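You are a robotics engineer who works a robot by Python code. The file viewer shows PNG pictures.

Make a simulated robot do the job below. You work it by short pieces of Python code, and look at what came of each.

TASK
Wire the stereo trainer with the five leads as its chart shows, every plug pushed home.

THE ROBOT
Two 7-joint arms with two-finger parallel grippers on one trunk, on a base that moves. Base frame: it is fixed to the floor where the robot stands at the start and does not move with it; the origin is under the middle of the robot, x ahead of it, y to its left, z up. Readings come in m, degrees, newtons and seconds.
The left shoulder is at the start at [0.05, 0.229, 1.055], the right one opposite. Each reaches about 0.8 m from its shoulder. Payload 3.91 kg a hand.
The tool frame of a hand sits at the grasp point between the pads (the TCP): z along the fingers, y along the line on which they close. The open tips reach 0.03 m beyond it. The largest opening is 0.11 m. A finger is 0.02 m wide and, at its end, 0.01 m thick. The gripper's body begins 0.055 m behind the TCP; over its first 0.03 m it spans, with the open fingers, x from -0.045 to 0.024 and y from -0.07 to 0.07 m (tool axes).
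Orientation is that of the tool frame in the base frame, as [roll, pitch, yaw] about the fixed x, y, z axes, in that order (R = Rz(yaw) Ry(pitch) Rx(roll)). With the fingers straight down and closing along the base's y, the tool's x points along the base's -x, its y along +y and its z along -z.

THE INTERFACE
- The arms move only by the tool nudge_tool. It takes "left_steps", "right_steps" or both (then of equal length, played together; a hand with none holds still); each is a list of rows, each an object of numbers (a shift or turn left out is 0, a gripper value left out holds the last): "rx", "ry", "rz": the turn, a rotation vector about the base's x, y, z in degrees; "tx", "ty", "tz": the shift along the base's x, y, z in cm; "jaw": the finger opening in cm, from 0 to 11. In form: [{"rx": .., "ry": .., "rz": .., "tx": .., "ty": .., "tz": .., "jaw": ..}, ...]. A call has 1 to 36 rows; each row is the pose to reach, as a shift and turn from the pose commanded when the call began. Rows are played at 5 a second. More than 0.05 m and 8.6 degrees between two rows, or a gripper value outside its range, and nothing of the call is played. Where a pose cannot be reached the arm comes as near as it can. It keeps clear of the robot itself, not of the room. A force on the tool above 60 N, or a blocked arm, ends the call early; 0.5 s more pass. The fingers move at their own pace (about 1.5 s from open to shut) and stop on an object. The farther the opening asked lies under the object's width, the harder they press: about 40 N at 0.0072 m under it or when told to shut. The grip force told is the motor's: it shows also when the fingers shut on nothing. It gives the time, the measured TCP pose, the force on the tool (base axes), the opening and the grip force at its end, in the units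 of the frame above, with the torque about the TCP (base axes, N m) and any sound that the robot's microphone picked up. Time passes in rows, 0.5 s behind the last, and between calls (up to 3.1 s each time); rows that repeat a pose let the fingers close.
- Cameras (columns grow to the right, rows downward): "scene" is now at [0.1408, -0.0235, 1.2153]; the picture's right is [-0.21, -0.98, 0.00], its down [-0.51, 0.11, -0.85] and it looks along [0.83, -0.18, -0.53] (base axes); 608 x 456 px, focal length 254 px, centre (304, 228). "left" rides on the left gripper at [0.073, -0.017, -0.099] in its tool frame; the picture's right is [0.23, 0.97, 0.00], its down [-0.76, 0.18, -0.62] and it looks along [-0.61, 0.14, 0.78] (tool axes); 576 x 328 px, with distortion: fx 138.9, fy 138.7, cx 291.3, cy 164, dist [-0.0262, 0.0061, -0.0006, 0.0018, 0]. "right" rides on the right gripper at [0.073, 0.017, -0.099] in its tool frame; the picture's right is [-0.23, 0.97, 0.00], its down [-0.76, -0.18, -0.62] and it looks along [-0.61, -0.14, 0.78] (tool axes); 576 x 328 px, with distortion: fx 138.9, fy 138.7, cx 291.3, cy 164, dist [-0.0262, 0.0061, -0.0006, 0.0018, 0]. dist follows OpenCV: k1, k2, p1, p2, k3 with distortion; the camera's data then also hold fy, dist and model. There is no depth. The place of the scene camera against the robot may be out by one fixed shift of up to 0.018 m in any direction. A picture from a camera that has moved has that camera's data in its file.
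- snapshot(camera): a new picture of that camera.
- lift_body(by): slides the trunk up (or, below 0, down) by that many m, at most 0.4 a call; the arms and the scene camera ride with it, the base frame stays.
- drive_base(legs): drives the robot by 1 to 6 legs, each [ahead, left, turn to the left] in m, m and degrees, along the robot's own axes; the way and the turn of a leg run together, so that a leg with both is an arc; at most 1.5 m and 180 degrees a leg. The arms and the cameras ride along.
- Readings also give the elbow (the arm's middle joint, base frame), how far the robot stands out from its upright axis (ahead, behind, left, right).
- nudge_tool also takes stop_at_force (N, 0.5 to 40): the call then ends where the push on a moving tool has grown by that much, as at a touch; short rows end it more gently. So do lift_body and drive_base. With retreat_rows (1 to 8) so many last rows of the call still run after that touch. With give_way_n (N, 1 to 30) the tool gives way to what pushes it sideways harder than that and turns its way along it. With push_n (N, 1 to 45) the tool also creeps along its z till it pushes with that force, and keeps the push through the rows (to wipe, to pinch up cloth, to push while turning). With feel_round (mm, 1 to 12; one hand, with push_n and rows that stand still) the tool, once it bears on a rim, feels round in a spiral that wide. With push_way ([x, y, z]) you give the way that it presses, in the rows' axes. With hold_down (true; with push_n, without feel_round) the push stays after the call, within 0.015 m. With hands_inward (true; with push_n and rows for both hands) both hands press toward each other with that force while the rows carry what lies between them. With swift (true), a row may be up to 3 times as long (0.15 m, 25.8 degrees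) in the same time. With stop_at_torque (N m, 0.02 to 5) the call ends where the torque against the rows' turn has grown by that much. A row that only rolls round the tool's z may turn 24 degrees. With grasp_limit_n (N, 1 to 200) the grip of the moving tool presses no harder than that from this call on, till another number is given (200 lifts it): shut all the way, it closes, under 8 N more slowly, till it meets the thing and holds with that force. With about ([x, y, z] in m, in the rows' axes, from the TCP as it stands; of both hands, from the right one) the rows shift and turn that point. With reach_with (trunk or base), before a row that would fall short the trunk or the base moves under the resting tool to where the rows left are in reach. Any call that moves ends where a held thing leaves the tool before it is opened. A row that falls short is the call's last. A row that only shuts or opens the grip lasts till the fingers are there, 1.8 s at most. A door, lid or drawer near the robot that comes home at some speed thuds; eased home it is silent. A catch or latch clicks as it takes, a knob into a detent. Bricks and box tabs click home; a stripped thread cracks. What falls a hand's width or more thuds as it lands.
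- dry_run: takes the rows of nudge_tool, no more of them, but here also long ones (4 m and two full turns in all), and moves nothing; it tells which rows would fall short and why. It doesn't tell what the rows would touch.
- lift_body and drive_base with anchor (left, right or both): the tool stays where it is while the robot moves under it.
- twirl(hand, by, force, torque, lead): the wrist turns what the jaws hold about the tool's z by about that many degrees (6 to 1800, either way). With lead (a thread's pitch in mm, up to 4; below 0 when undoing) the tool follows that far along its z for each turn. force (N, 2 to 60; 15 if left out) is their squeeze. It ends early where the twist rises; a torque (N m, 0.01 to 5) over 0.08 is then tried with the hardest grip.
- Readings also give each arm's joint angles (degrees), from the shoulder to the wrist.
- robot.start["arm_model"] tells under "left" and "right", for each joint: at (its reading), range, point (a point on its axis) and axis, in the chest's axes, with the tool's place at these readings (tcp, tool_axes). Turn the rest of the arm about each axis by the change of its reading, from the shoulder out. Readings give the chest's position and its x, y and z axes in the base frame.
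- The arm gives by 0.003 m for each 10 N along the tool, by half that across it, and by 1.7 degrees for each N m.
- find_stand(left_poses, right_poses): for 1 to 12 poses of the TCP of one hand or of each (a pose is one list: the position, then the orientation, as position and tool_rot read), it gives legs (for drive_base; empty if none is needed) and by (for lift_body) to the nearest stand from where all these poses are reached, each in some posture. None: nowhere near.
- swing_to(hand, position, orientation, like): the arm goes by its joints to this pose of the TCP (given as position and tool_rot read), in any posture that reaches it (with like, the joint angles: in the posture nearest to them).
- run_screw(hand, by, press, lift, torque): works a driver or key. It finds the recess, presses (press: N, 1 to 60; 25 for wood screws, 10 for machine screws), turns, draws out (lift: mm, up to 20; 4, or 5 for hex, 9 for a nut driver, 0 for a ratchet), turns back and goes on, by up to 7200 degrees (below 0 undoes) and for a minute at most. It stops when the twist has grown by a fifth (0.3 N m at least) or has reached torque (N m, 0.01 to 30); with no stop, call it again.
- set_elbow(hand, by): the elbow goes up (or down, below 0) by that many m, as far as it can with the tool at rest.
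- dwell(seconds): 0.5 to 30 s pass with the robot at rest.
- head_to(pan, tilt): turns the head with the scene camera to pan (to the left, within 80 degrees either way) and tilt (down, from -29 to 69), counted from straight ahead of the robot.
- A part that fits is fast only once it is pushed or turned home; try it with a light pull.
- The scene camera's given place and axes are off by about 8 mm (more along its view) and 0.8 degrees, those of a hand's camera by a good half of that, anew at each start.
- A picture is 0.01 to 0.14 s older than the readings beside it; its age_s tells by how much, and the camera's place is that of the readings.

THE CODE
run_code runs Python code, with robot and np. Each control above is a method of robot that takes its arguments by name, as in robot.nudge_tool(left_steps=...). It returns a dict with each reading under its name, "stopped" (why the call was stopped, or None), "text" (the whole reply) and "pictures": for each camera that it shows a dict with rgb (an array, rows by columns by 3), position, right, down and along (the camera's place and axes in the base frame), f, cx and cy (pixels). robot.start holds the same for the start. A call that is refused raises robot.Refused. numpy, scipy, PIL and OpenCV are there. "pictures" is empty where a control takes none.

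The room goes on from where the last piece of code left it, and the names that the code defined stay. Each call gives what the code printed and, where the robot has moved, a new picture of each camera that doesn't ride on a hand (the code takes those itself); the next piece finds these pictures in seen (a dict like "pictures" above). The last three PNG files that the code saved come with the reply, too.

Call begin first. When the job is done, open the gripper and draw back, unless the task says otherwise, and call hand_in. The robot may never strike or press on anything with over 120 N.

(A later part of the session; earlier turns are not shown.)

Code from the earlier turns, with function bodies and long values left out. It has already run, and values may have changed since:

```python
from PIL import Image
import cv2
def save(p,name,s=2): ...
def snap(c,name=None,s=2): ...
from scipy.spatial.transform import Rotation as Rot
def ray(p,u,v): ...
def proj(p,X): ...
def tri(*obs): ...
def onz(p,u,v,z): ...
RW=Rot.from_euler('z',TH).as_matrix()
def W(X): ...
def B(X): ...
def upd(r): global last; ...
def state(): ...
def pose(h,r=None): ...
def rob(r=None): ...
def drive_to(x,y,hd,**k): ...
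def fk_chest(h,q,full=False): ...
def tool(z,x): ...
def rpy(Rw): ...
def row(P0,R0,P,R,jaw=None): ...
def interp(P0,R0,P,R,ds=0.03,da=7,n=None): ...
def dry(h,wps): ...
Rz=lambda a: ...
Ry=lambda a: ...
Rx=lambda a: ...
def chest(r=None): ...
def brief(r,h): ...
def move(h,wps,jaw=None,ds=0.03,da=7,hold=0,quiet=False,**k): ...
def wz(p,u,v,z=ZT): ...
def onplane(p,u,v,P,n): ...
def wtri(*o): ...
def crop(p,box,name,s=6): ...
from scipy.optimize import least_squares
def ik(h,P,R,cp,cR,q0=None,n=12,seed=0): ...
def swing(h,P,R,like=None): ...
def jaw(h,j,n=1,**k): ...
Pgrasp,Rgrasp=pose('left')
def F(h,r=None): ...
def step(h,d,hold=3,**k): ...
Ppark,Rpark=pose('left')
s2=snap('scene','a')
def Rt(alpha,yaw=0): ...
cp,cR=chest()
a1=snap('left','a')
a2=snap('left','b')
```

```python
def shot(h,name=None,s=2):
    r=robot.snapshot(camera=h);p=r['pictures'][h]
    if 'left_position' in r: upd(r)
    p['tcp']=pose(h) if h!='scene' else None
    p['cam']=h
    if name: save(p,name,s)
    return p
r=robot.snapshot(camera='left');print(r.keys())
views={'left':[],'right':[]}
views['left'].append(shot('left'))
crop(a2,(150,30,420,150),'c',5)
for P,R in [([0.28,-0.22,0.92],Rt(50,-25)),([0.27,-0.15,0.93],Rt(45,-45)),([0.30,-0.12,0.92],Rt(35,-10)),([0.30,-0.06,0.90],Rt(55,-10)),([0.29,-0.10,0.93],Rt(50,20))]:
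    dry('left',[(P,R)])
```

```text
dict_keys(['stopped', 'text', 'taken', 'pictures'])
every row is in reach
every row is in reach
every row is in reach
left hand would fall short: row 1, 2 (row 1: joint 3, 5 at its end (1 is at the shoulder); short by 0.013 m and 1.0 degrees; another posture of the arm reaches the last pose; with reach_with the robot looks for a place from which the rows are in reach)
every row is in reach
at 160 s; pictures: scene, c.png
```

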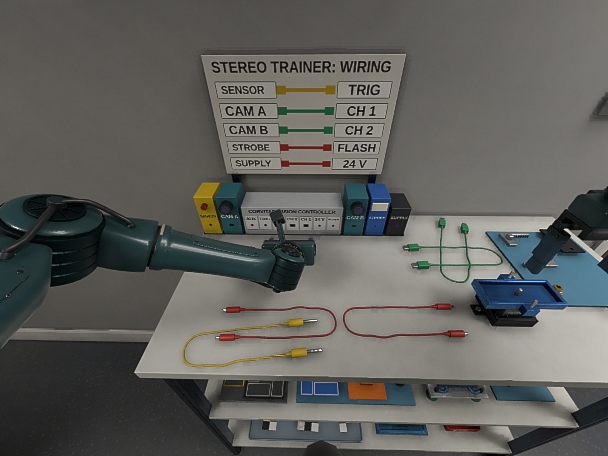

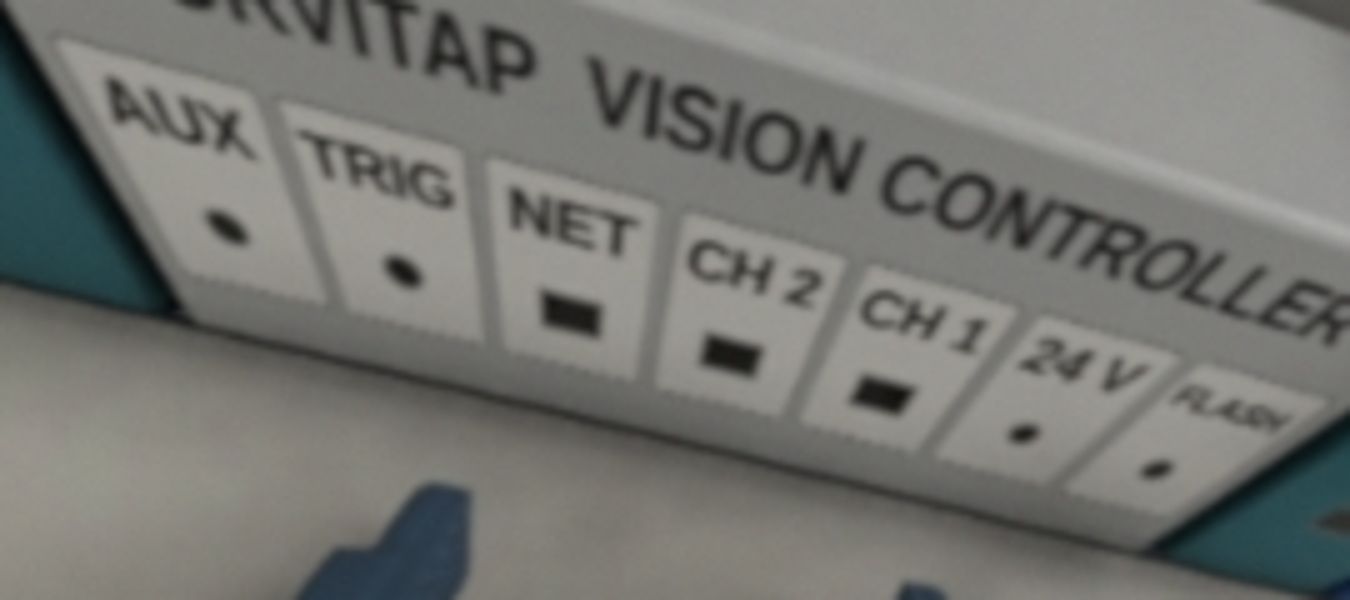

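```python
a1['tcp']=None
for i,(P,R) in enumerate([([0.28,-0.22,0.92],Rt(50,-25)),([0.27,-0.15,0.93],Rt(45,-45)),([0.29,-0.12,0.92],Rt(35,-10)),([0.29,-0.05,0.90],Rt(40,-5)),([0.28,-0.12,0.93],Rt(40,25)),([0.27,-0.26,0.93],Rt(40,15)),([0.29,-0.33,0.90],Rt(45,-15))]):
    move('left',[(P,R)],hold=2)
    state()
    views['left'].append(shot('left'))
def montage(ps,name,cols=2,s=1):
    h,w=ps[0].shape[:2];rows=(len(ps)+cols-1)//cols
    M=np.zeros((rows*h,cols*w,3),np.uint8)
    for i,a in enumerate(ps): M[(i//cols)*h:(i//cols+1)*h,(i%cols)*w:(i%cols+1)*w]=a
    im=Image.fromarray(M);im.resize((int(im.width*s),int(im.height*s)),Image.BICUBIC).save(name+'.png')
montage([v['rgb'][:220] for v in views['left']],'a',2,1.3)
```

```text
left t=161 stop: None P [ 0.2797 -0.2189  0.9212] z [ 0.7  -0.32 -0.64] x [ 0.58 -0.28  0.77] F [-0.3 -0.1  0. ] gap 0.0896 gf 0.0 q [94.3, 28.6, -122.1, 95.4, -151.1, 33.6, 85.5]
   >> left joints allow a turn about the tool's z of: [290.0, -170.0]
left t=164 stop: None P [ 0.2696 -0.1495  0.9294] z [ 0.5  -0.5  -0.71] x [ 0.51 -0.49  0.71] F [-0.2 -0.3  0. ] gap 0.0896 gf 0.0 q [75.3, 46.4, -90.9, 92.6, -103.1, 34.0, 3.6]
   >> left joints allow a turn about the tool's z of: [180.0, -170.0]
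left t=166 stop: None P [ 0.293  -0.12    0.9206] z [ 0.56 -0.11 -0.82] x [ 0.8  -0.15  0.58] F [ 0.3  0.3 -0.2] gap 0.0896 gf 0.1 q [76.7, 39.6, -90.3, 90.4, -127.0, 56.3, 50.7]
   >> left joints allow a turn about the tool's z of: [250.0, -160.0]
left t=168 stop: None P [ 0.2885 -0.051   0.8996] z [ 0.64 -0.05 -0.77] x [ 0.76 -0.07  0.64] F [-0.1  0.5 -0.5] gap 0.0896 gf 0.1 q [73.5, 48.7, -91.6, 93.5, -135.6, 49.9, 56.8]
   >> left joints allow a turn about the tool's z of: [260.0, -160.0]
left t=170 stop: None P [ 0.2822 -0.1182  0.9314] z [ 0.58  0.27 -0.77] x [0.69 0.33 0.64] F [0.1 0.1 0.4] gap 0.0896 gf 0.1 q [74.0, 31.3, -86.8, 91.8, -143.9, 83.0, 89.6]
   >> left joints allow a turn about the tool's z of: [290.0, -100.0]
left t=172 stop: None P [ 0.2685 -0.2627  0.9305] z [ 0.62  0.17 -0.76] x [0.74 0.2  0.64] F [-0.  -0.2  0.2] gap 0.0896 gf 0.0 q [74.0, 12.3, -88.4, 83.6, -145.4, 85.1, 89.3]
   >> left joints allow a turn about the tool's z of: [290.0, -90.0]
left t=174 stop: None P [ 0.2905 -0.3278  0.8994] z [ 0.68 -0.19 -0.71] x [ 0.68 -0.19  0.71] F [ 0.1 -0.2  0.1] gap 0.0896 gf 0.1 q [72.9, 10.7, -93.8, 77.9, -147.7, 57.3, 69.5]
   >> left joints allow a turn about the tool's z of: [280.0, -120.0]
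at 175 s; pictures: scene, a.png
```

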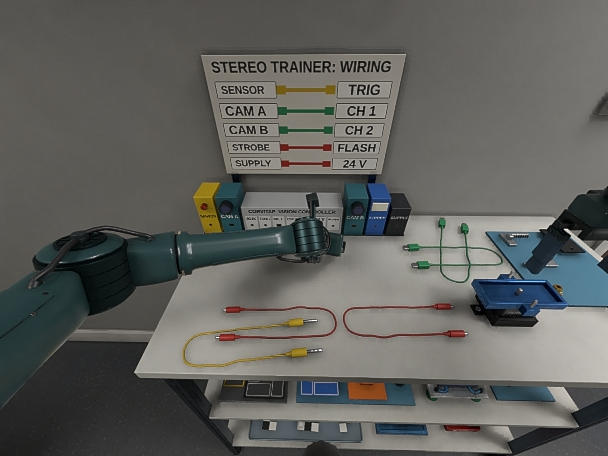

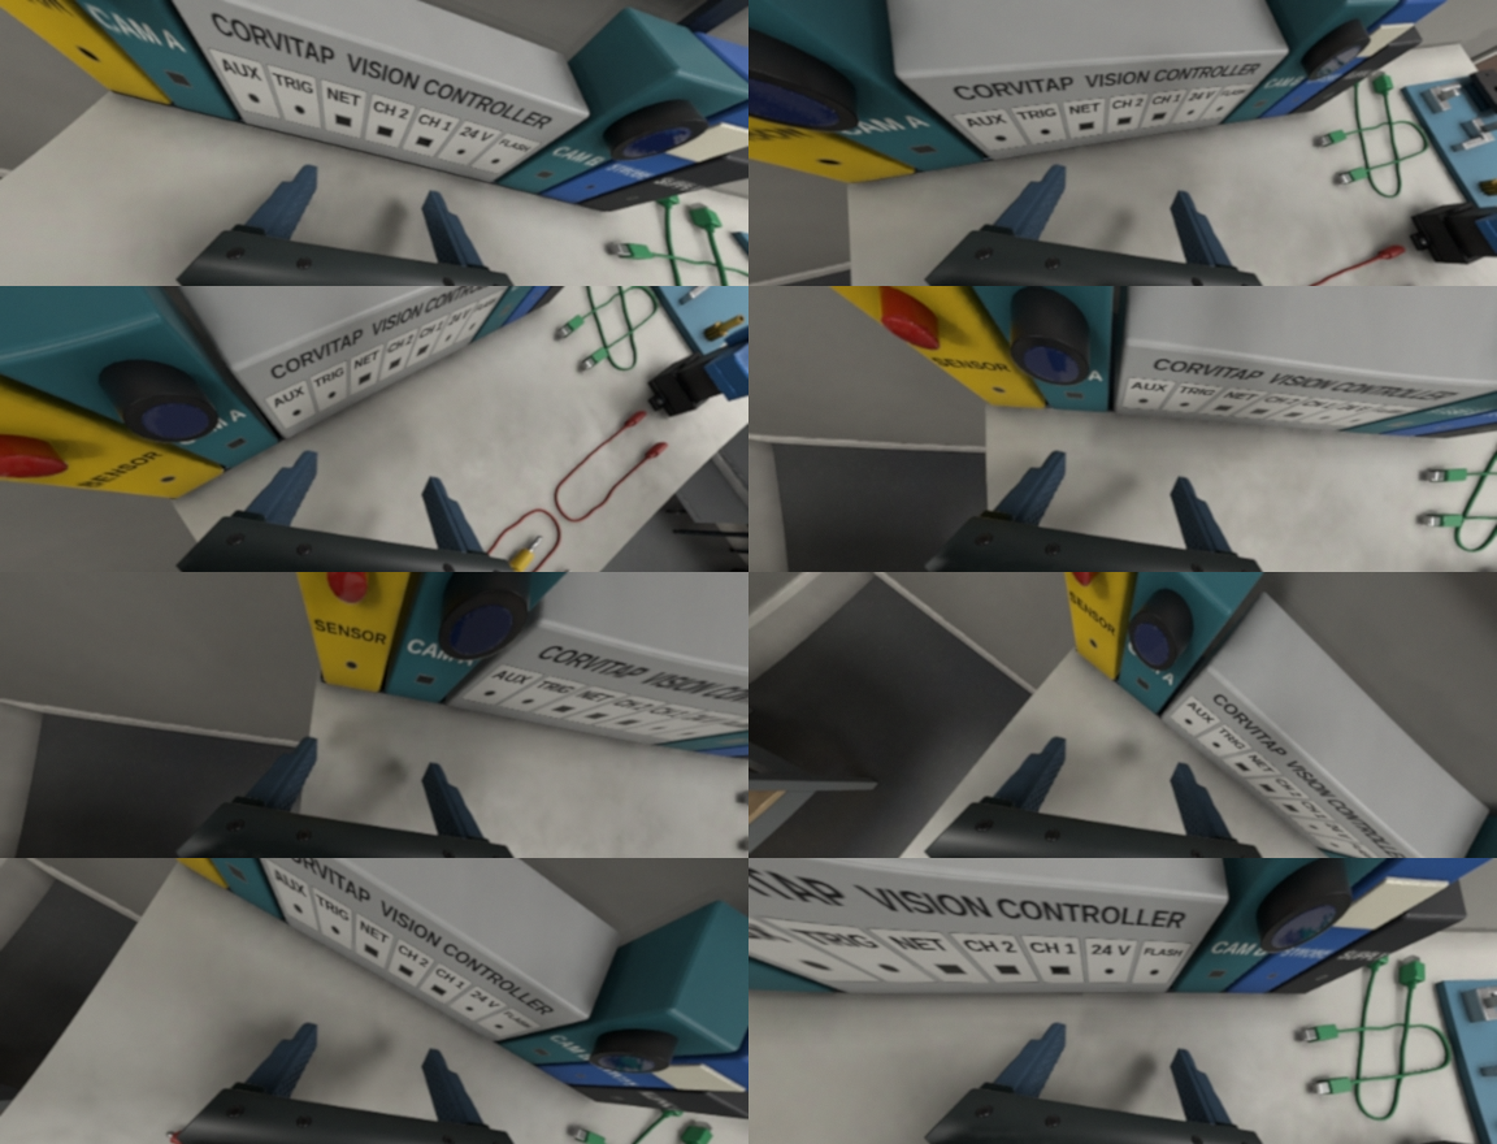

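```python
from scipy import ndimage as ndi
names=['sensor','camA','aux','trig','net','ch2','ch1','v24','flash','camB','strobe','supply']
px0=dict(zip(names,[(136,84),(275,121),(391,151),(461,169),(528,186),(592,202),(653,218),(710,233),(763,248),(838,268),(908,287),(975,304)]))
px1=dict(zip(names,[(279,121),(366,143),(446,165),(496,177),(543,190),(590,202),(634,214),(676,226),(716,237),(774,253),(828,268),(881,282)]))
V=views['left']
print(wtri((V[0],195.5,75.5),(V[5],(1188-749)/1.3,(721-572)/1.3)))
print(wtri((V[0],326.5,109),(V[7],(1060-749)/1.3,(970-858)/1.3),(V[2],421/1.3,(350-286)/1.3)))
def blob(p,u,v,rad=5):
    g=p['rgb'].astype(float).sum(2)
    H,Wd=g.shape
    if not(rad+2<u<Wd-rad-3 and rad+2<v<H-rad-3):return None
    u0,v0=int(round(u)),int(round(v))
    sub=ndi.gaussian_filter(g,1.0)[v0-3:v0+4,u0-3:u0+4];k=np.unravel_index(sub.argmin(),sub.shape)
    uc,vc=u0-3+k[1],v0-3+k[0]
    yy,xx=np.mgrid[:H,:Wd]
    for it in range(4):
        rr=np.hypot(xx-uc,yy-vc);m=rr<=rad
        bg=np.percentile(g[(rr<=rad+1.5)&(rr>rad-1)],60);lo=g[m].min()
        w=np.clip((bg-g)/(bg-lo+1e-6)-0.35,0,0.45)*m
        lab,n=ndi.label(w>0)
        if n==0:return None
        l=lab[int(round(vc)),int(round(uc))]
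        if l==0:return None
        w=w*(lab==l)
        uc,vc=(w*xx).sum()/w.sum(),(w*yy).sum()/w.sum()
    return uc,vc,(bg-lo)/bg
S={n:onplane(V[0],px0[n][0]/2-.25,px0[n][1]/2-.25,[0.387,0,0],[1,0,0]) for n in names}
for n in names:print(n,S[n])
```

```text
(array([ 0.3712, -0.1397,  0.8885]), [0.0008, 0.0008])
(array([ 0.3717, -0.2864,  0.8883]), [0.002, 0.0015, 0.0021])
sensor [ 0.387  -0.004   0.8763]
camA [ 0.387  -0.067   0.8763]
aux [ 0.387  -0.1285  0.8751]
trig [ 0.387  -0.1689  0.8741]
net [ 0.387  -0.21    0.8735]
ch2 [ 0.387  -0.2517  0.8733]
ch1 [ 0.387  -0.2943  0.8727]
v24 [ 0.387  -0.3369  0.8722]
flash [ 0.387  -0.3803  0.871 ]
camB [ 0.387  -0.4469  0.8704]
strobe [ 0.387  -0.5166  0.8693]
supply [ 0.387  -0.5881  0.869 ]
at 175 s; pictures: none, as the robot has not moved
```

```python
S={n:onplane(V[0],px0[n][0]/2-.25,px0[n][1]/2-.25,[0.372,0,0],[1,0,0]) for n in names}
CAL={'left':np.zeros(6),'right':np.zeros(6),'scene':np.zeros(6)}
def corr(p,c=None):
    c=CAL[p.get('cam','scene')] if c is None else c
    A=np.stack([p['right'],p['down'],p['along']],1)
    U,_,Vt=np.linalg.svd(A);A=U@Vt
    q=dict(p);q['position']=p['position']+A@c[:3]
    A=A@Rot.from_rotvec(c[3:]).as_matrix()
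    q['right'],q['down'],q['along']=A.T
    return q
def pw(p,X): return proj(corr(p),B(X))
def detect(V,S,use=None):
    obs=[];ims=[]
    for i,p in enumerate(V):
        im=cv2.resize(p['rgb'],None,fx=2,fy=2,interpolation=cv2.INTER_CUBIC)
        cpos=W(p['position'])
        for n in (use or names):
            d=S[n]-cpos;dist=np.linalg.norm(d)
            if d[0]/dist<0.42 or dist>0.3 or (RW@d)@p['along']<0.03:continue
            u,v=pw(p,S[n])
            size=(0.008 if n in('net','ch1','ch2','camA','camB') else 0.005)
            e=pw(p,S[n]+[0,size,0]);rad=max(3.0,np.hypot(e[0]-u,e[1]-v)*1.25+1)
            b=blob(p,u,v,rad)
            if b and b[2]>0.15 and np.hypot(b[0]-u,b[1]-v)<4.5:
                obs.append((i,n,b[0],b[1]));cv2.circle(im,(int(b[0]*2+1),int(b[1]*2+1)),2,(255,0,0),-1)
        ims.append(im[:440])
    return obs,ims
obs,ims=detect(V,S,[n for n in names if n not in('supply',)])
montage(ims,'a',2,0.7)
def BA(V,obs,S,c0,perview=0):
    ns=sorted(set(o[1] for o in obs),key=names.index)
    def f(x):
        c=x[:6];X=x[6:6+3*len(ns)].reshape(-1,3);D=x[6+3*len(ns):].reshape(-1,6)
        Q=[corr(p,c+(D[i] if perview else 0)) for i,p in enumerate(V)]
        res=[]
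        for i in range(len(V)):
            o=[k for k in obs if k[0]==i]
            if not o:continue
            uv=np.atleast_2d(proj(Q[i],B(X[[ns.index(k[1]) for k in o]])))
            res.append(((uv-np.array([k[2:] for k in o]))/0.25).ravel())
        res.append(c[:3]/0.004);res.append(c[3:]/0.008)
        if perview: res.append((D[:,:3]/perview).ravel());res.append((D[:,3:]/0.002).ravel())
        return np.concatenate(res)
    x0=np.r_[c0,np.array([S[n] for n in ns]).ravel(),np.zeros(6*len(V) if perview else 0)]
    r=least_squares(f,x0,loss='soft_l1',x_scale=0.001)
    x=r.x;print('rms px',np.sqrt(np.mean((r.fun[:2*len(obs)]*0.25)**2)),'cal',x[:3]*1000,np.degrees(x[3:6]))
    cov=np.linalg.inv(r.jac.T@r.jac);sd=np.sqrt(np.diag(cov));print('sd',sd[:3]*1000,np.degrees(sd[3:6]))
    out={n:x[6+3*i:9+3*i] for i,n in enumerate(ns)}
    for i,n in enumerate(ns):print(n,out[n],(sd[6+3*i:9+3*i]*1000).round(1),sum(o[1]==n for o in obs))
    if perview:print((x[6+3*len(ns):].reshape(-1,6)*1000).round(1))
    return x[:6],out
c_,S1=BA(V,obs,S,np.zeros(6))
c_,S1=BA(V,obs,S,np.zeros(6),0.0007)
```

```text
rms px 0.3721856773835465 cal [ 5.0085 -0.2489 -0.0875] [ 0.0948 -0.1366  0.072 ]
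sd [0.5662 0.6155 0.6291] [0.1584 0.1226 0.0884]
sensor [ 0.3766 -0.027   0.8889] [0.6 0.9 0.9] 2
camA [ 0.3748 -0.0856  0.8894] [0.5 0.4 0.8] 5
aux [ 0.3735 -0.1429  0.8898] [0.4 0.3 0.6] 6
trig [ 0.3722 -0.1801  0.8906] [0.4 0.3 0.7] 6
net [ 0.3713 -0.217   0.8909] [0.4 0.3 0.6] 6
ch2 [ 0.3704 -0.2538  0.8911] [0.4 0.3 0.7] 6
ch1 [ 0.3696 -0.2904  0.8911] [0.5 0.4 0.7] 4
v24 [ 0.3689 -0.3272  0.8909] [0.6 0.4 0.8] 4
flash [ 0.368  -0.3638  0.891 ] [0.6 0.6 0.9] 4
camB [ 0.3666 -0.4195  0.8916] [0.8 1.1 1.1] 3
rms px 0.03915132264178767 cal [ 5.587  -0.4529 -1.0916] [ 0.1091 -0.2266  0.0142]
sd [1.2422 1.0185 2.2741] [0.2141 0.2361 0.2036]
sensor [ 0.3758 -0.0269  0.8907] [1.3 1.5 2.8] 2
camA [ 0.3745 -0.0855  0.8911] [1.  1.1 2.6] 5
aux [ 0.3733 -0.1426  0.891 ] [0.9 1.1 2.4] 6
trig [ 0.3724 -0.1798  0.8913] [0.9 1.1 2.3] 6
net [ 0.3716 -0.2167  0.8915] [0.9 1.1 2.3] 6
ch2 [ 0.3707 -0.2536  0.8917] [1.  1.1 2.3] 6
ch1 [ 0.3699 -0.2904  0.8919] [1.1 1.1 2.4] 4
v24 [ 0.3692 -0.3273  0.8916] [1.2 1.2 2.5] 4
flash [ 0.3684 -0.364   0.8917] [1.4 1.5 2.6] 4
camB [ 0.3672 -0.42    0.892 ] [1.7 2.3 2.9] 3
[[-0.5  0.  -0.3  0.1 -0.4 -0.7]
 [-0.1 -0.5 -0.3  0.8 -0.5 -0. ]
 [ 0.1  0.4  0.1 -0.8  0.   0.4]
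 [ 0.5 -0.3 -0.   0.4  0.5  0.4]
 [-0.1  0.2 -0.  -0.2 -0.   0.1]
 [-0.1 -0.3  0.5  0.3 -0.4 -0.1]
 [ 0.4  0.5 -0.1 -0.4  0.3  0.4]
 [-0.1  0.   0.1 -0.   0.4 -0.4]]
at 175 s; pictures: a.png
```

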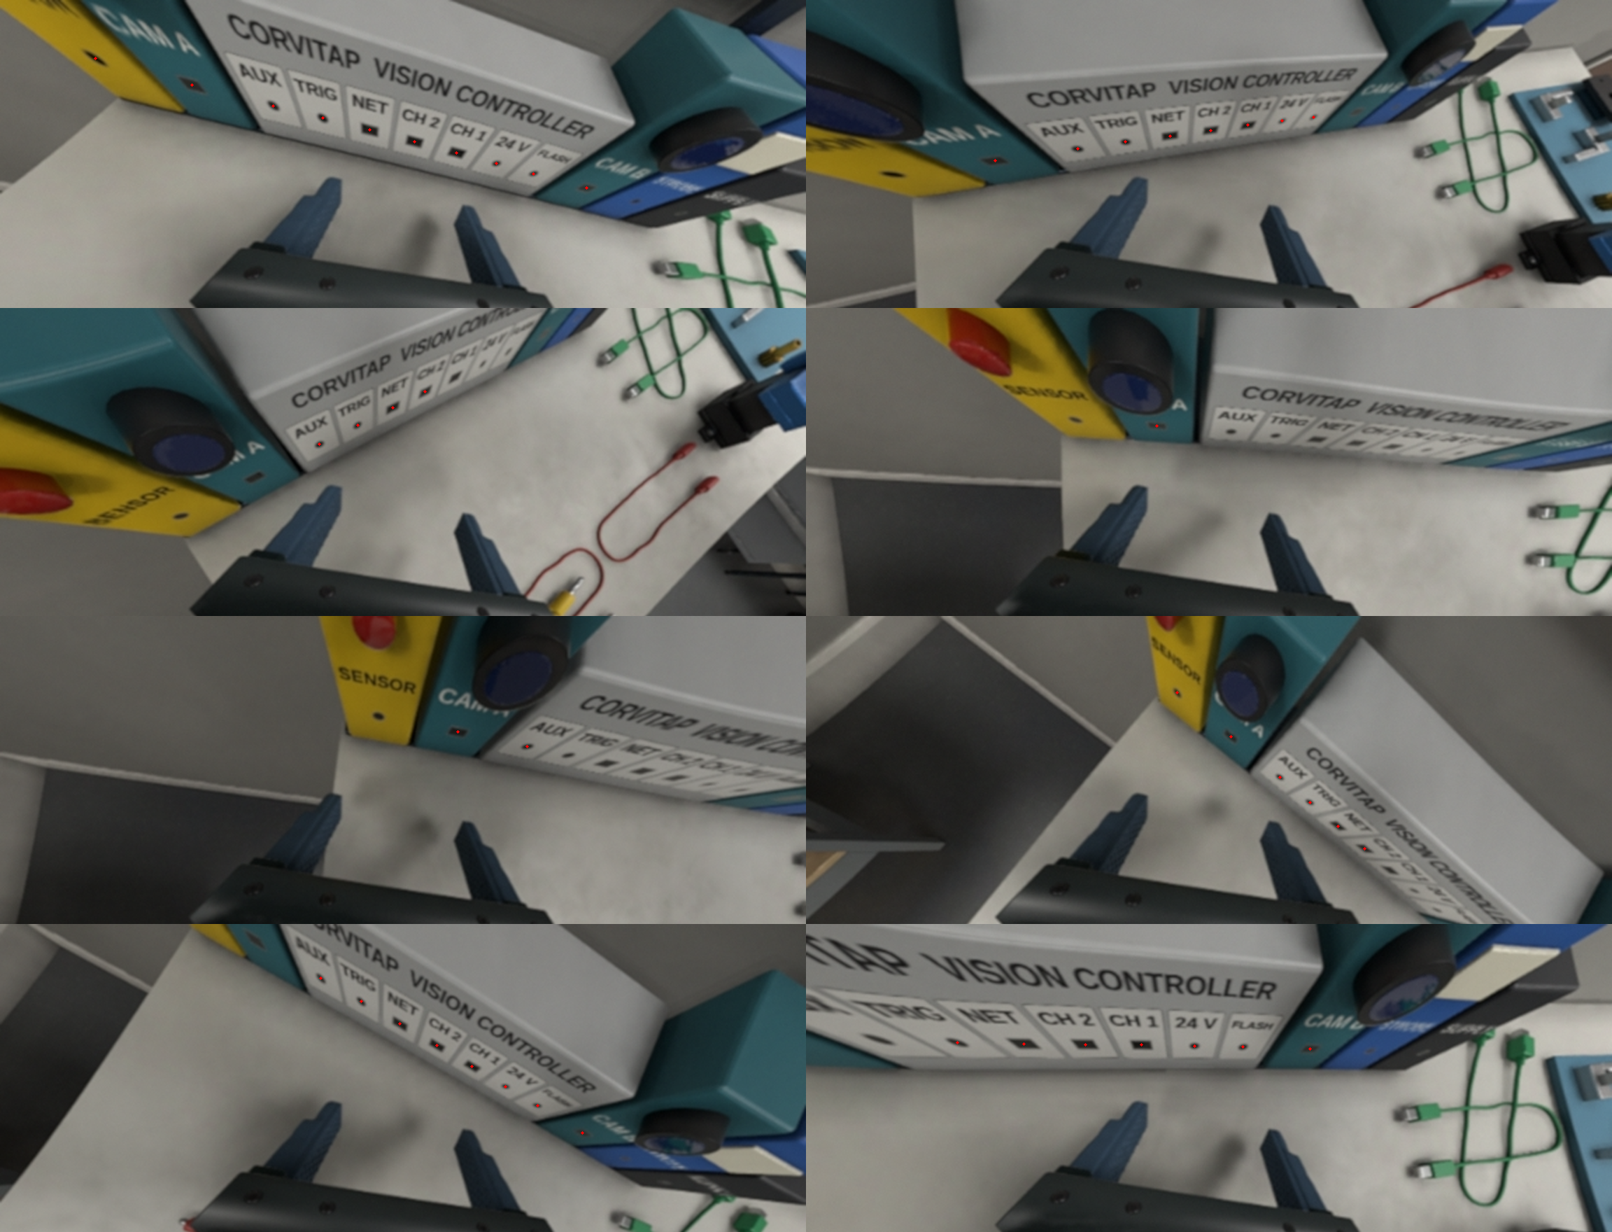

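```python
CAL['left']=c_
keep={k:B(v) for k,v in dict(Pgrasp=Pgrasp,Ppark=Ppark).items()}
keepR={k:RW@v for k,v in dict(Rgrasp=Rgrasp,Rpark=Rpark).items()}
S.update(S1);Sb={n:B(S[n]) for n in names}
TH=np.radians(-34.05);RW=Rot.from_euler('z',TH).as_matrix()
Pgrasp,Ppark=W(keep['Pgrasp']),W(keep['Ppark']);Rgrasp,Rpark=RW.T@keepR['Rgrasp'],RW.T@keepR['Rpark']
S={n:W(Sb[n]) for n in names}
for n in ['strobe','supply']: S[n]=onplane(corr(V[0]),px0[n][0]/2-.25,px0[n][1]/2-.25,S['ch2'],[1,0,0])
obs,ims=detect(V,S,[n for n in names if n not in('supply',)])
c_,S1=BA(V,obs,S,c_,0.0005);S.update(S1);CAL['left']=c_
print(S['strobe'],S['supply'])
for u,v in [(375,189),(560,232),(760,279)]: print(onplane(corr(V[0]),u/2,v/2,S['ch2'],[1,0,0]))
# finger overlay
def camtool(p,h):
    P,R=p['tcp'];return P,R
def overlay(p,segs,box,name,s=8,pts=()):
    x0,y0,x1,y1=box
    im=cv2.resize(p['rgb'][y0:y1,x0:x1],None,fx=s,fy=s,interpolation=cv2.INTER_CUBIC)
    T=lambda X:tuple(np.round((pw(p,X)-[x0,y0]+0.5)*s-0.5).astype(int).tolist())
    for a,b in segs: cv2.line(im,T(a),T(b),(255,255,0),1)
    for a in pts: cv2.circle(im,T(a),3,(255,0,255),-1)
    if name:Image.fromarray(im).save(name+'.png')
    return im
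def fingers(p,gap):
    P,R=p['tcp'];segs=[]
    for sy in(1,-1):
        c=lambda x,y,z:P+R@[x,sy*y,z]
        g=gap/2
        segs+=[(c(.01,g,.03),c(.01,g,-.02)),(c(-.01,g,.03),c(-.01,g,-.02)),(c(.01,g,.03),c(-.01,g,.03)),(c(.01,g,.03),c(.01,g+.01,.03)),(c(.01,g+.01,.03),c(.01,g+.01,0))]
    return segs
state();p_=shot('left')
overlay(p_,fingers(p_,0.0896),(180,110,390,215),'a',7)
```

```text
rms px 0.053787260890764924 cal [ 5.2157 -0.1198 -1.2177] [ 0.1661 -0.1363  0.0872]
sd [0.9783 0.827  1.9044] [0.1833 0.2033 0.177 ]
sensor [ 0.376  -0.0191  0.8911] [1.  1.  2.4] 5
camA [ 0.3762 -0.0774  0.8912] [0.9 0.9 2.2] 6
aux [ 0.3762 -0.1345  0.8912] [0.8 0.9 2. ] 7
trig [ 0.3762 -0.1716  0.8913] [0.7 0.9 1.9] 7
net [ 0.376  -0.2085  0.8916] [0.8 0.9 1.9] 6
ch2 [ 0.376  -0.2455  0.8918] [0.8 0.9 1.9] 6
ch1 [ 0.3759 -0.2823  0.8921] [0.9 0.9 2. ] 4
v24 [ 0.376  -0.3192  0.8918] [1.1 0.9 2.1] 4
flash [ 0.376  -0.3559  0.8919] [1.2 1.2 2.3] 4
camB [ 0.3761 -0.4122  0.892 ] [1.6 1.9 2.6] 3
strobe [ 0.3971 -0.5085  0.8728] [16598156.5 30579123.9 15406941. ] 1
[[-0.3  0.  -0.2  0.3 -1.2 -1.1]
 [-0.1 -0.4 -0.2  1.3 -0.7  0.1]
 [ 0.   0.1  0.4 -1.3  0.2  1. ]
 [ 0.7 -0.2 -0.2  0.7  1.1  0.6]
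 [-0.2  0.3 -0.2 -0.4  0.1 -0.3]
 [-0.  -0.4  0.8  0.5 -0.4 -0.4]
 [ 0.3  0.4 -0.  -0.7  0.4  0.4]
 [-0.1  0.1  0.1 -0.2  0.3 -0.3]]
[ 0.3971 -0.5085  0.8728] [ 0.3762 -0.5267  0.8931]
[ 0.376  -0.1128  0.8589]
[ 0.376  -0.2317  0.8602]
[ 0.376  -0.3804  0.8631]
at 175 s; pictures: scene, a.png
```

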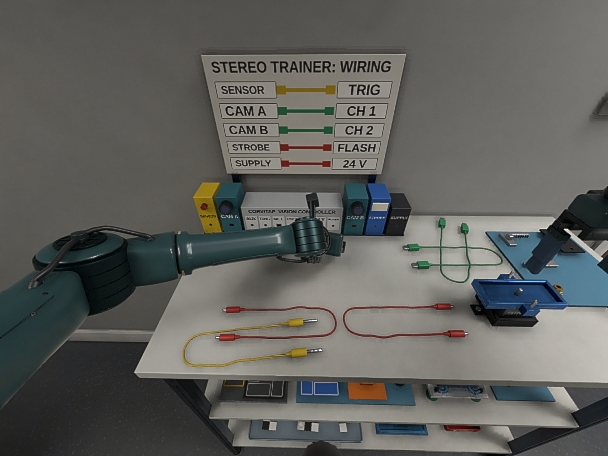

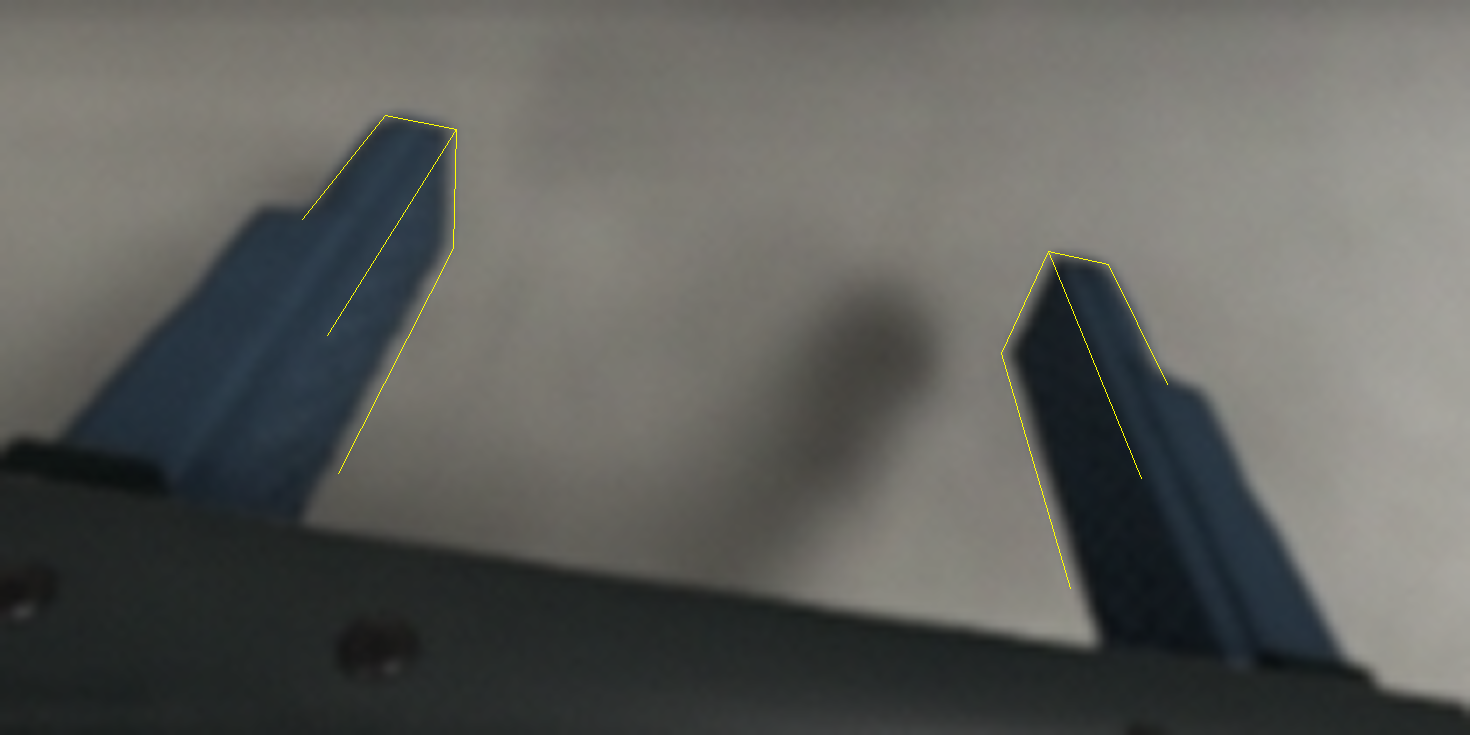

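```python
S['strobe']=onplane(corr(V[0]),px0['strobe'][0]/2-.25,px0['strobe'][1]/2-.25,S['ch2'],[1,0,0])
move('left',[([0.22,-0.22,0.905],Rt(35,-30))],jaw=3,hold=2)
move('left',[([0.22,-0.22,0.870],None)],ds=0.001,stop_at_force=3)
for i in range(4):
    state();P,R=pose('left')
    low=min((P+R@[x,y,0.03])[2] for x in(-.01,.01) for y in(-.02,.02))
    print(P,low,F('left'))
    step('left',[0,0,-0.0007])
move('left',[([0.2,-0.22,0.93],None)])
```

```text
left t=177 stop: None P [ 0.2212 -0.2223  0.9048] z [ 0.5  -0.28 -0.82] x [ 0.71 -0.41  0.57] F [-0.8  0.3 -0.1] gap 0.0299 gf 0.2 q [78.2, 35.1, -97.2, 102.6, -128.8, 52.8, 48.9]
   >> left joints allow a turn about the tool's z of: [260.0, -170.0]
left t=182 stop: stopped in row 27 (left hand): the force on the tool changed by as much as was asked; the commanded pose now lies on the row's line, as far along as the tool got P [ 0.2195 -0.2192  0.8805] z [ 0.5  -0.28 -0.82] x [ 0.71 -0.41  0.57] F [-0.1  0.3 -0.2] gap 0.0299 gf 0.0 q [75.1, 34.7, -97.7, 101.2, -132.1, 51.1, 49.6]
   >> left joints allow a turn about the tool's z of: [270.0, -170.0]
   >> stopped in row 27 (left hand): the force on the tool changed by as much as was asked; the commanded pose now lies on the row's line, as far along as the tool got
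[ 0.2195 -0.2192  0.8806] 0.8502297620694413 [-0.2667  0.0732  0.05  ]
[ 0.2195 -0.2192  0.8805] 0.8501896743078198 [0.2309 0.3371 2.03  ]
[ 0.2195 -0.2192  0.8805] 0.8501896743078198 [0.5211 0.497  2.28  ]
[ 0.2194 -0.2191  0.8805] 0.8502054559568164 [-0.2602  0.3672  3.85  ]
left t=188 stop: None P [ 0.1981 -0.22    0.9257] z [ 0.5  -0.28 -0.82] x [ 0.71 -0.41  0.57] F [-0.2  0.1  0.2] gap 0.0299 gf 0.0 q [78.8, 37.4, -94.9, 109.3, -129.1, 57.4, 51.1]
   >> left joints allow a turn about the tool's z of: [270.0, -170.0]
at 188 s; pictures: scene
```

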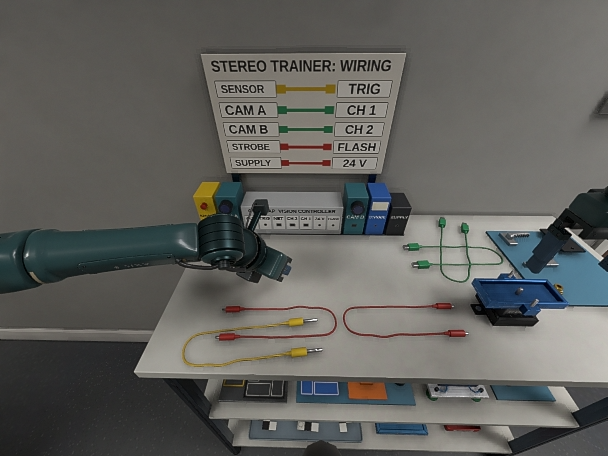

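```python
ZT=0.8505
def wz(p,u,v,z=None): return onplane(corr(p),u,v,[0,0,ZT if z is None else z],[0,0,1])
print('camB top',onplane(corr(V[0]),523,55.5,S['ch2'],[1,0,0]),'ctrl top',onplane(corr(V[0]),453,87,S['ch2'],[1,0,0]))
def ortho(p,x0,x1,y0,y1,z,name=None,res=0.0002,grid=0.01,pts=(),gain=1.0):
    xs=np.arange(x1,x0,-res);ys=np.arange(y1,y0,-res)
    X,Y=np.meshgrid(xs,ys,indexing='ij')
    st=8
    Xs,Ys=X[::st,::st],Y[::st,::st]
    uv=pw(p,np.stack([Xs.ravel(),Ys.ravel(),np.full(Xs.size,z)],1)).reshape(*Xs.shape,2)
    ii,jj=np.meshgrid(np.arange(len(xs))/st,np.arange(len(ys))/st,indexing='ij')
    mu=ndi.map_coordinates(uv[...,0],[ii,jj],order=1,mode='nearest');mv=ndi.map_coordinates(uv[...,1],[ii,jj],order=1,mode='nearest')
    im=cv2.remap(p['rgb'],mu.astype('f4'),mv.astype('f4'),cv2.INTER_CUBIC)
    im=np.clip(im*gain,0,255).astype('u1')
    ov=im.copy()
    for x in np.arange(np.ceil(x0/grid)*grid,x1,grid):
        r=int(round((x1-x)/res));cv2.line(ov,(0,r),(im.shape[1],r),(0,255,255),1)
    for y in np.arange(np.ceil(y0/grid)*grid,y1,grid):
        c_=int(round((y1-y)/res));cv2.line(ov,(c_,0),(c_,im.shape[0]),(0,255,255),1)
    im=cv2.addWeighted(ov,0.3,im,0.7,0)
    for x in np.arange(np.ceil(x0/grid)*grid,x1,grid):
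        cv2.putText(im,'%.0f'%(x*1000),(2,int(round((x1-x)/res))-2),0,0.4,(255,255,0),1)
    for y in np.arange(np.ceil(y0/grid)*grid,y1,grid):
        cv2.putText(im,'%.0f'%(y*1000),(int(round((y1-y)/res))+2,12),0,0.4,(255,255,0),1)
    for a in pts: cv2.circle(im,(int(round((y1-a[1])/res)),int(round((x1-a[0])/res))),3,(255,0,255),-1)
    if name:Image.fromarray(im).save(name+'.png')
    return im
AL=42
move('left',[([0.15,-0.18,0.96],Rt(AL,-60)),([0.075,-0.215,0.92],Rt(AL,-90))],hold=2)
state();y1=shot('left','a')
sc=shot('scene');ortho(sc,0,0.5,-0.85,0.0,0.848,'b',res=0.0006,grid=0.05);
```

```text
camB top [ 0.376  -0.3888  0.9804] ctrl top [ 0.376  -0.3758  0.9519]
left t=191 stop: None P [ 0.0749 -0.2151  0.9216] z [-0.   -0.67 -0.74] x [-0.   -0.74  0.67] F [-0.6 -0.3 -0.5] gap 0.0299 gf 0.1 q [78.3, 52.5, -99.1, 117.0, -78.8, 40.7, -40.0]
   >> left joints allow a turn about the tool's z of: [130.0, -260.0]
at 191 s; pictures: scene, a.png, b.png
```

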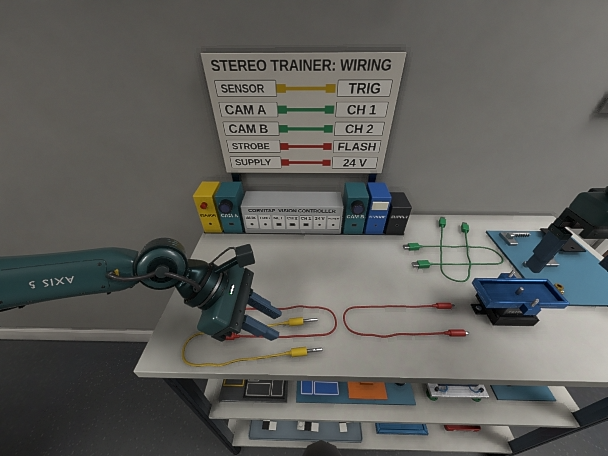

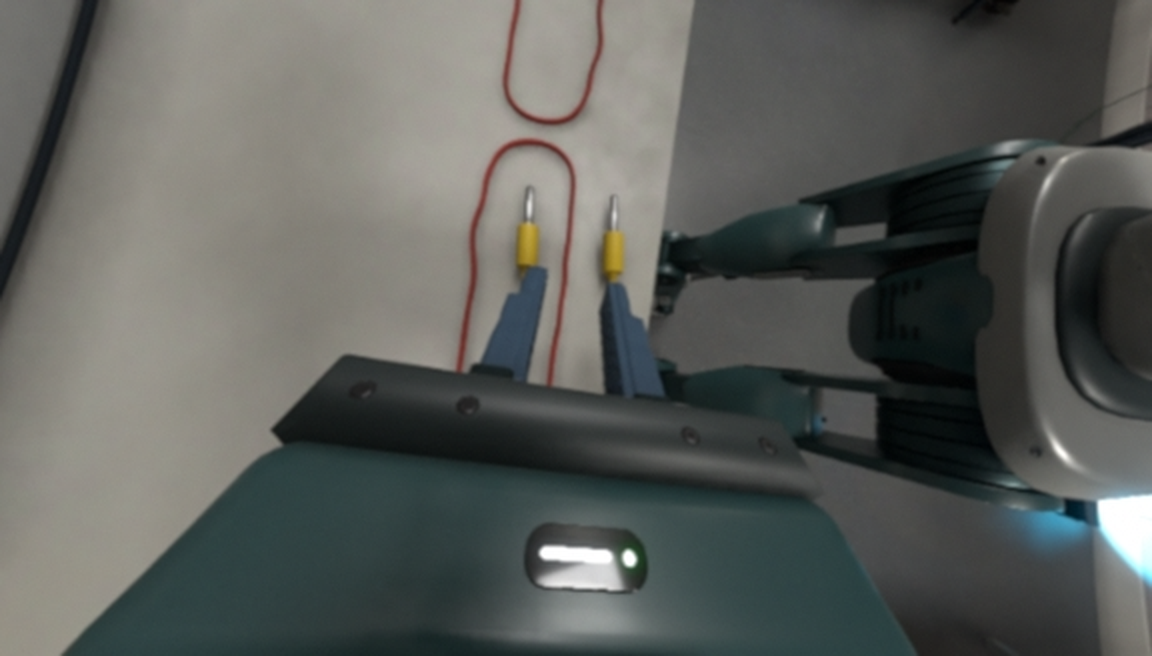

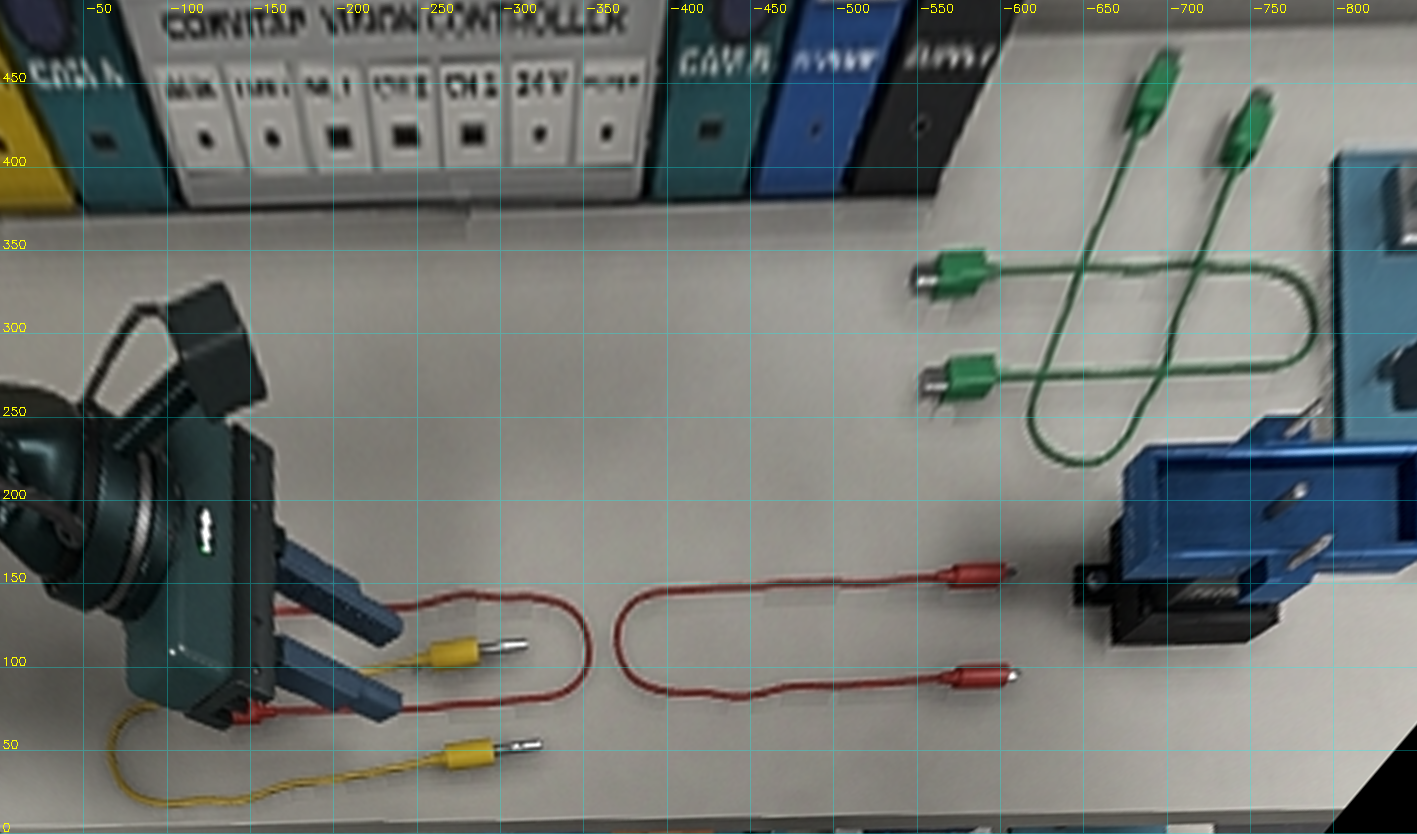

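```python
ortho(y1,0.02,0.15,-0.35,-0.20,ZT+0.007,'a',res=0.00015);
```

```text
at 191 s; pictures: a.png
```

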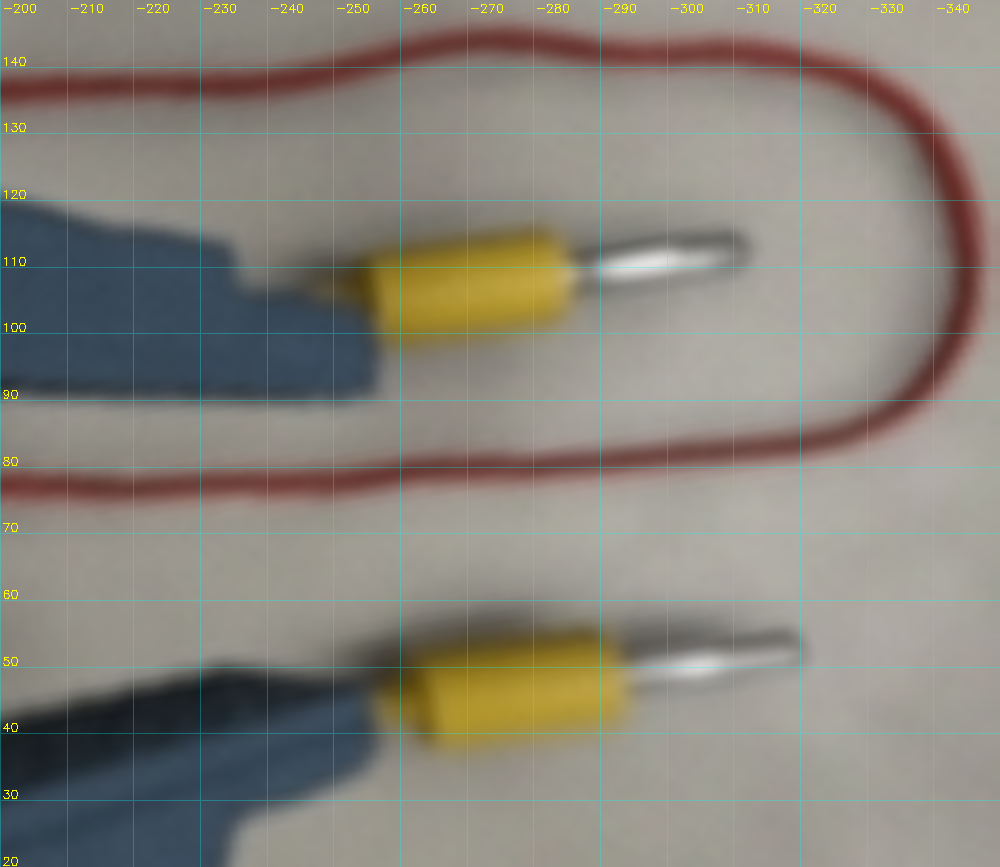

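```python
def goto(h,P,R=None,tol=0.0006,it=2,quiet=False,**k):
    P=np.array(P,float)
    if R is None:R=pose(h)[1]
    r=move(h,[(P,R)],hold=2,quiet=True,**k)
    for i in range(it):
        if r['stopped'] or 'out of reach' in r['text']:break
        P1,R1=pose(h)
        if np.linalg.norm(P1-P)<tol and np.degrees(np.linalg.norm(Rot.from_matrix(R1@R.T).as_rotvec()))<0.35:break
        k2={a:b for a,b in k.items() if a in('stop_at_force',)}
        r=move(h,[(P,R)],hold=2,quiet=True,**k2)
    if not quiet:brief(r,h)
    return r
def dirv(yaw): return np.array([np.cos(np.radians(yaw)),np.sin(np.radians(yaw)),0])
def pickpose(front,yaw,back,al=AL,clear=0.0008):
    # front: xy of the body's front face centre; back: distance of the fingers' low corner behind it
    R=Rt(al,yaw);C=np.array([front[0],front[1],ZT+clear])-back*dirv(yaw)
    return C-R@[-0.01,0,0.03],R
Pp,Rp=pickpose([0.1093,-0.285],-83,0.0205)
goto('left',Pp+[0,0,0.022],Rp,jaw=2.5)
y2=shot('left')
ortho(y2,0.07,0.15,-0.33,-0.22,ZT+0.007,'a',res=0.00012);
```

```text
left t=194 stop: None P [ 0.1063 -0.2495  0.8998] z [ 0.08 -0.67 -0.74] x [ 0.09 -0.74  0.67] F [0.2 0.1 0.1] gap 0.025 gf 0.1 q [77.4, 44.4, -100.9, 111.2, -88.7, 35.3, -25.3]
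   >> left joints allow a turn about the tool's z of: [140.0, -280.0]
at 194 s; pictures: scene, a.png
```

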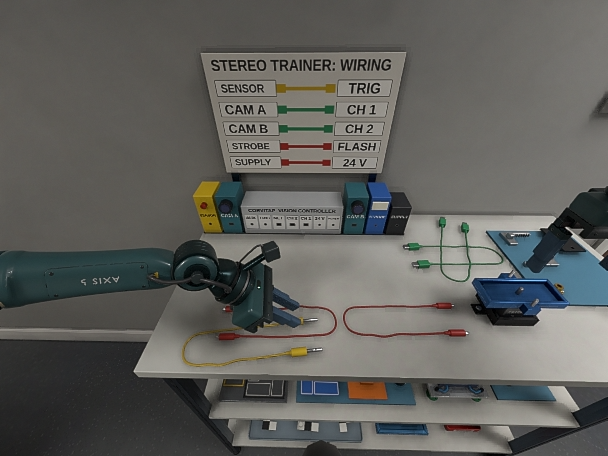

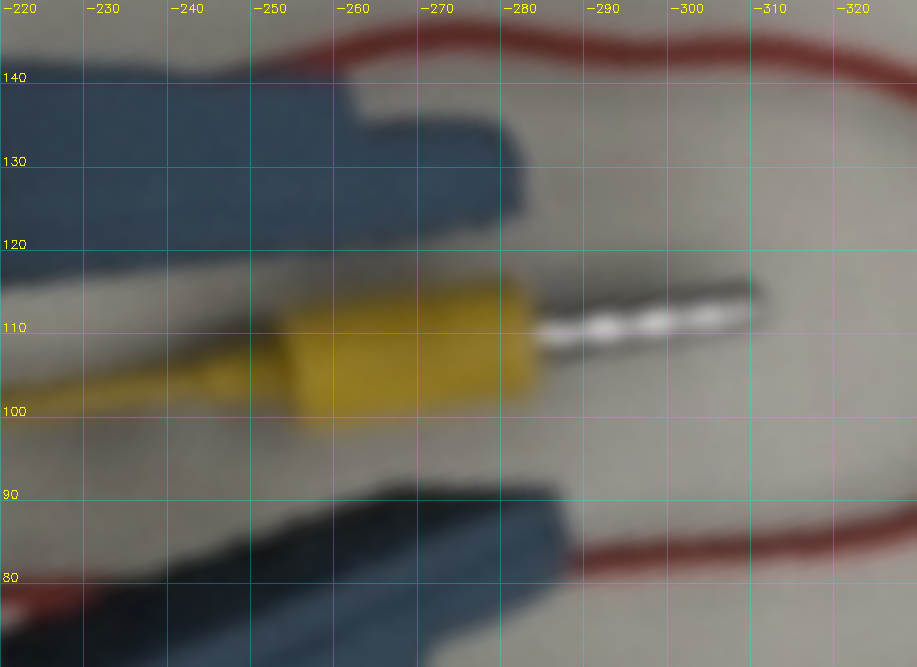

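```python
Pp,Rp=pickpose([0.1097,-0.284],-82.5,0.0205)
goto('left',Pp+[0,0,0.004],Rp)
goto('left',Pp,Rp,stop_at_force=5,it=1)
jaw('left',0,3)
y3=shot('left')
ortho(y3,0.07,0.15,-0.33,-0.22,ZT+0.007,'a',res=0.00012);
print(pose('left'))
```

```text
left t=196 stop: None P [ 0.1061 -0.2519  0.8845] z [ 0.09 -0.66 -0.75] x [ 0.1  -0.74  0.67] F [-0.2  0.   0. ] gap 0.025 gf 0.0 q [75.8, 43.3, -101.9, 110.1, -91.5, 34.0, -23.8]
   >> left joints allow a turn about the tool's z of: [140.0, -190.0]
left t=198 stop: None P [ 0.1066 -0.2506  0.8798] z [ 0.09 -0.66 -0.74] x [ 0.1  -0.74  0.67] F [-0.   0.5 -0.1] gap 0.025 gf 0.0 q [75.1, 43.4, -101.8, 109.6, -90.8, 33.3, -25.3]
   >> left joints allow a turn about the tool's z of: [140.0, -190.0]
left t=199 stop: None P [ 0.1064 -0.2506  0.8797] z [ 0.1  -0.66 -0.74] x [ 0.09 -0.73  0.67] F [0.  0.1 0.1] gap 0.0132 gf 40.1 q [75.1, 43.5, -101.9, 109.9, -91.8, 33.0, -24.8]
   >> left joints allow a turn about the tool's z of: [140.0, -190.0]
(array([ 0.1064, -0.2506,  0.8797]), array([[ 0.0935, -0.9909,  0.0969],
       [-0.7349, -0.1343, -0.6648],
       [ 0.6717, -0.0091, -0.7407]]))
at 199 s; pictures: scene, a.png
```

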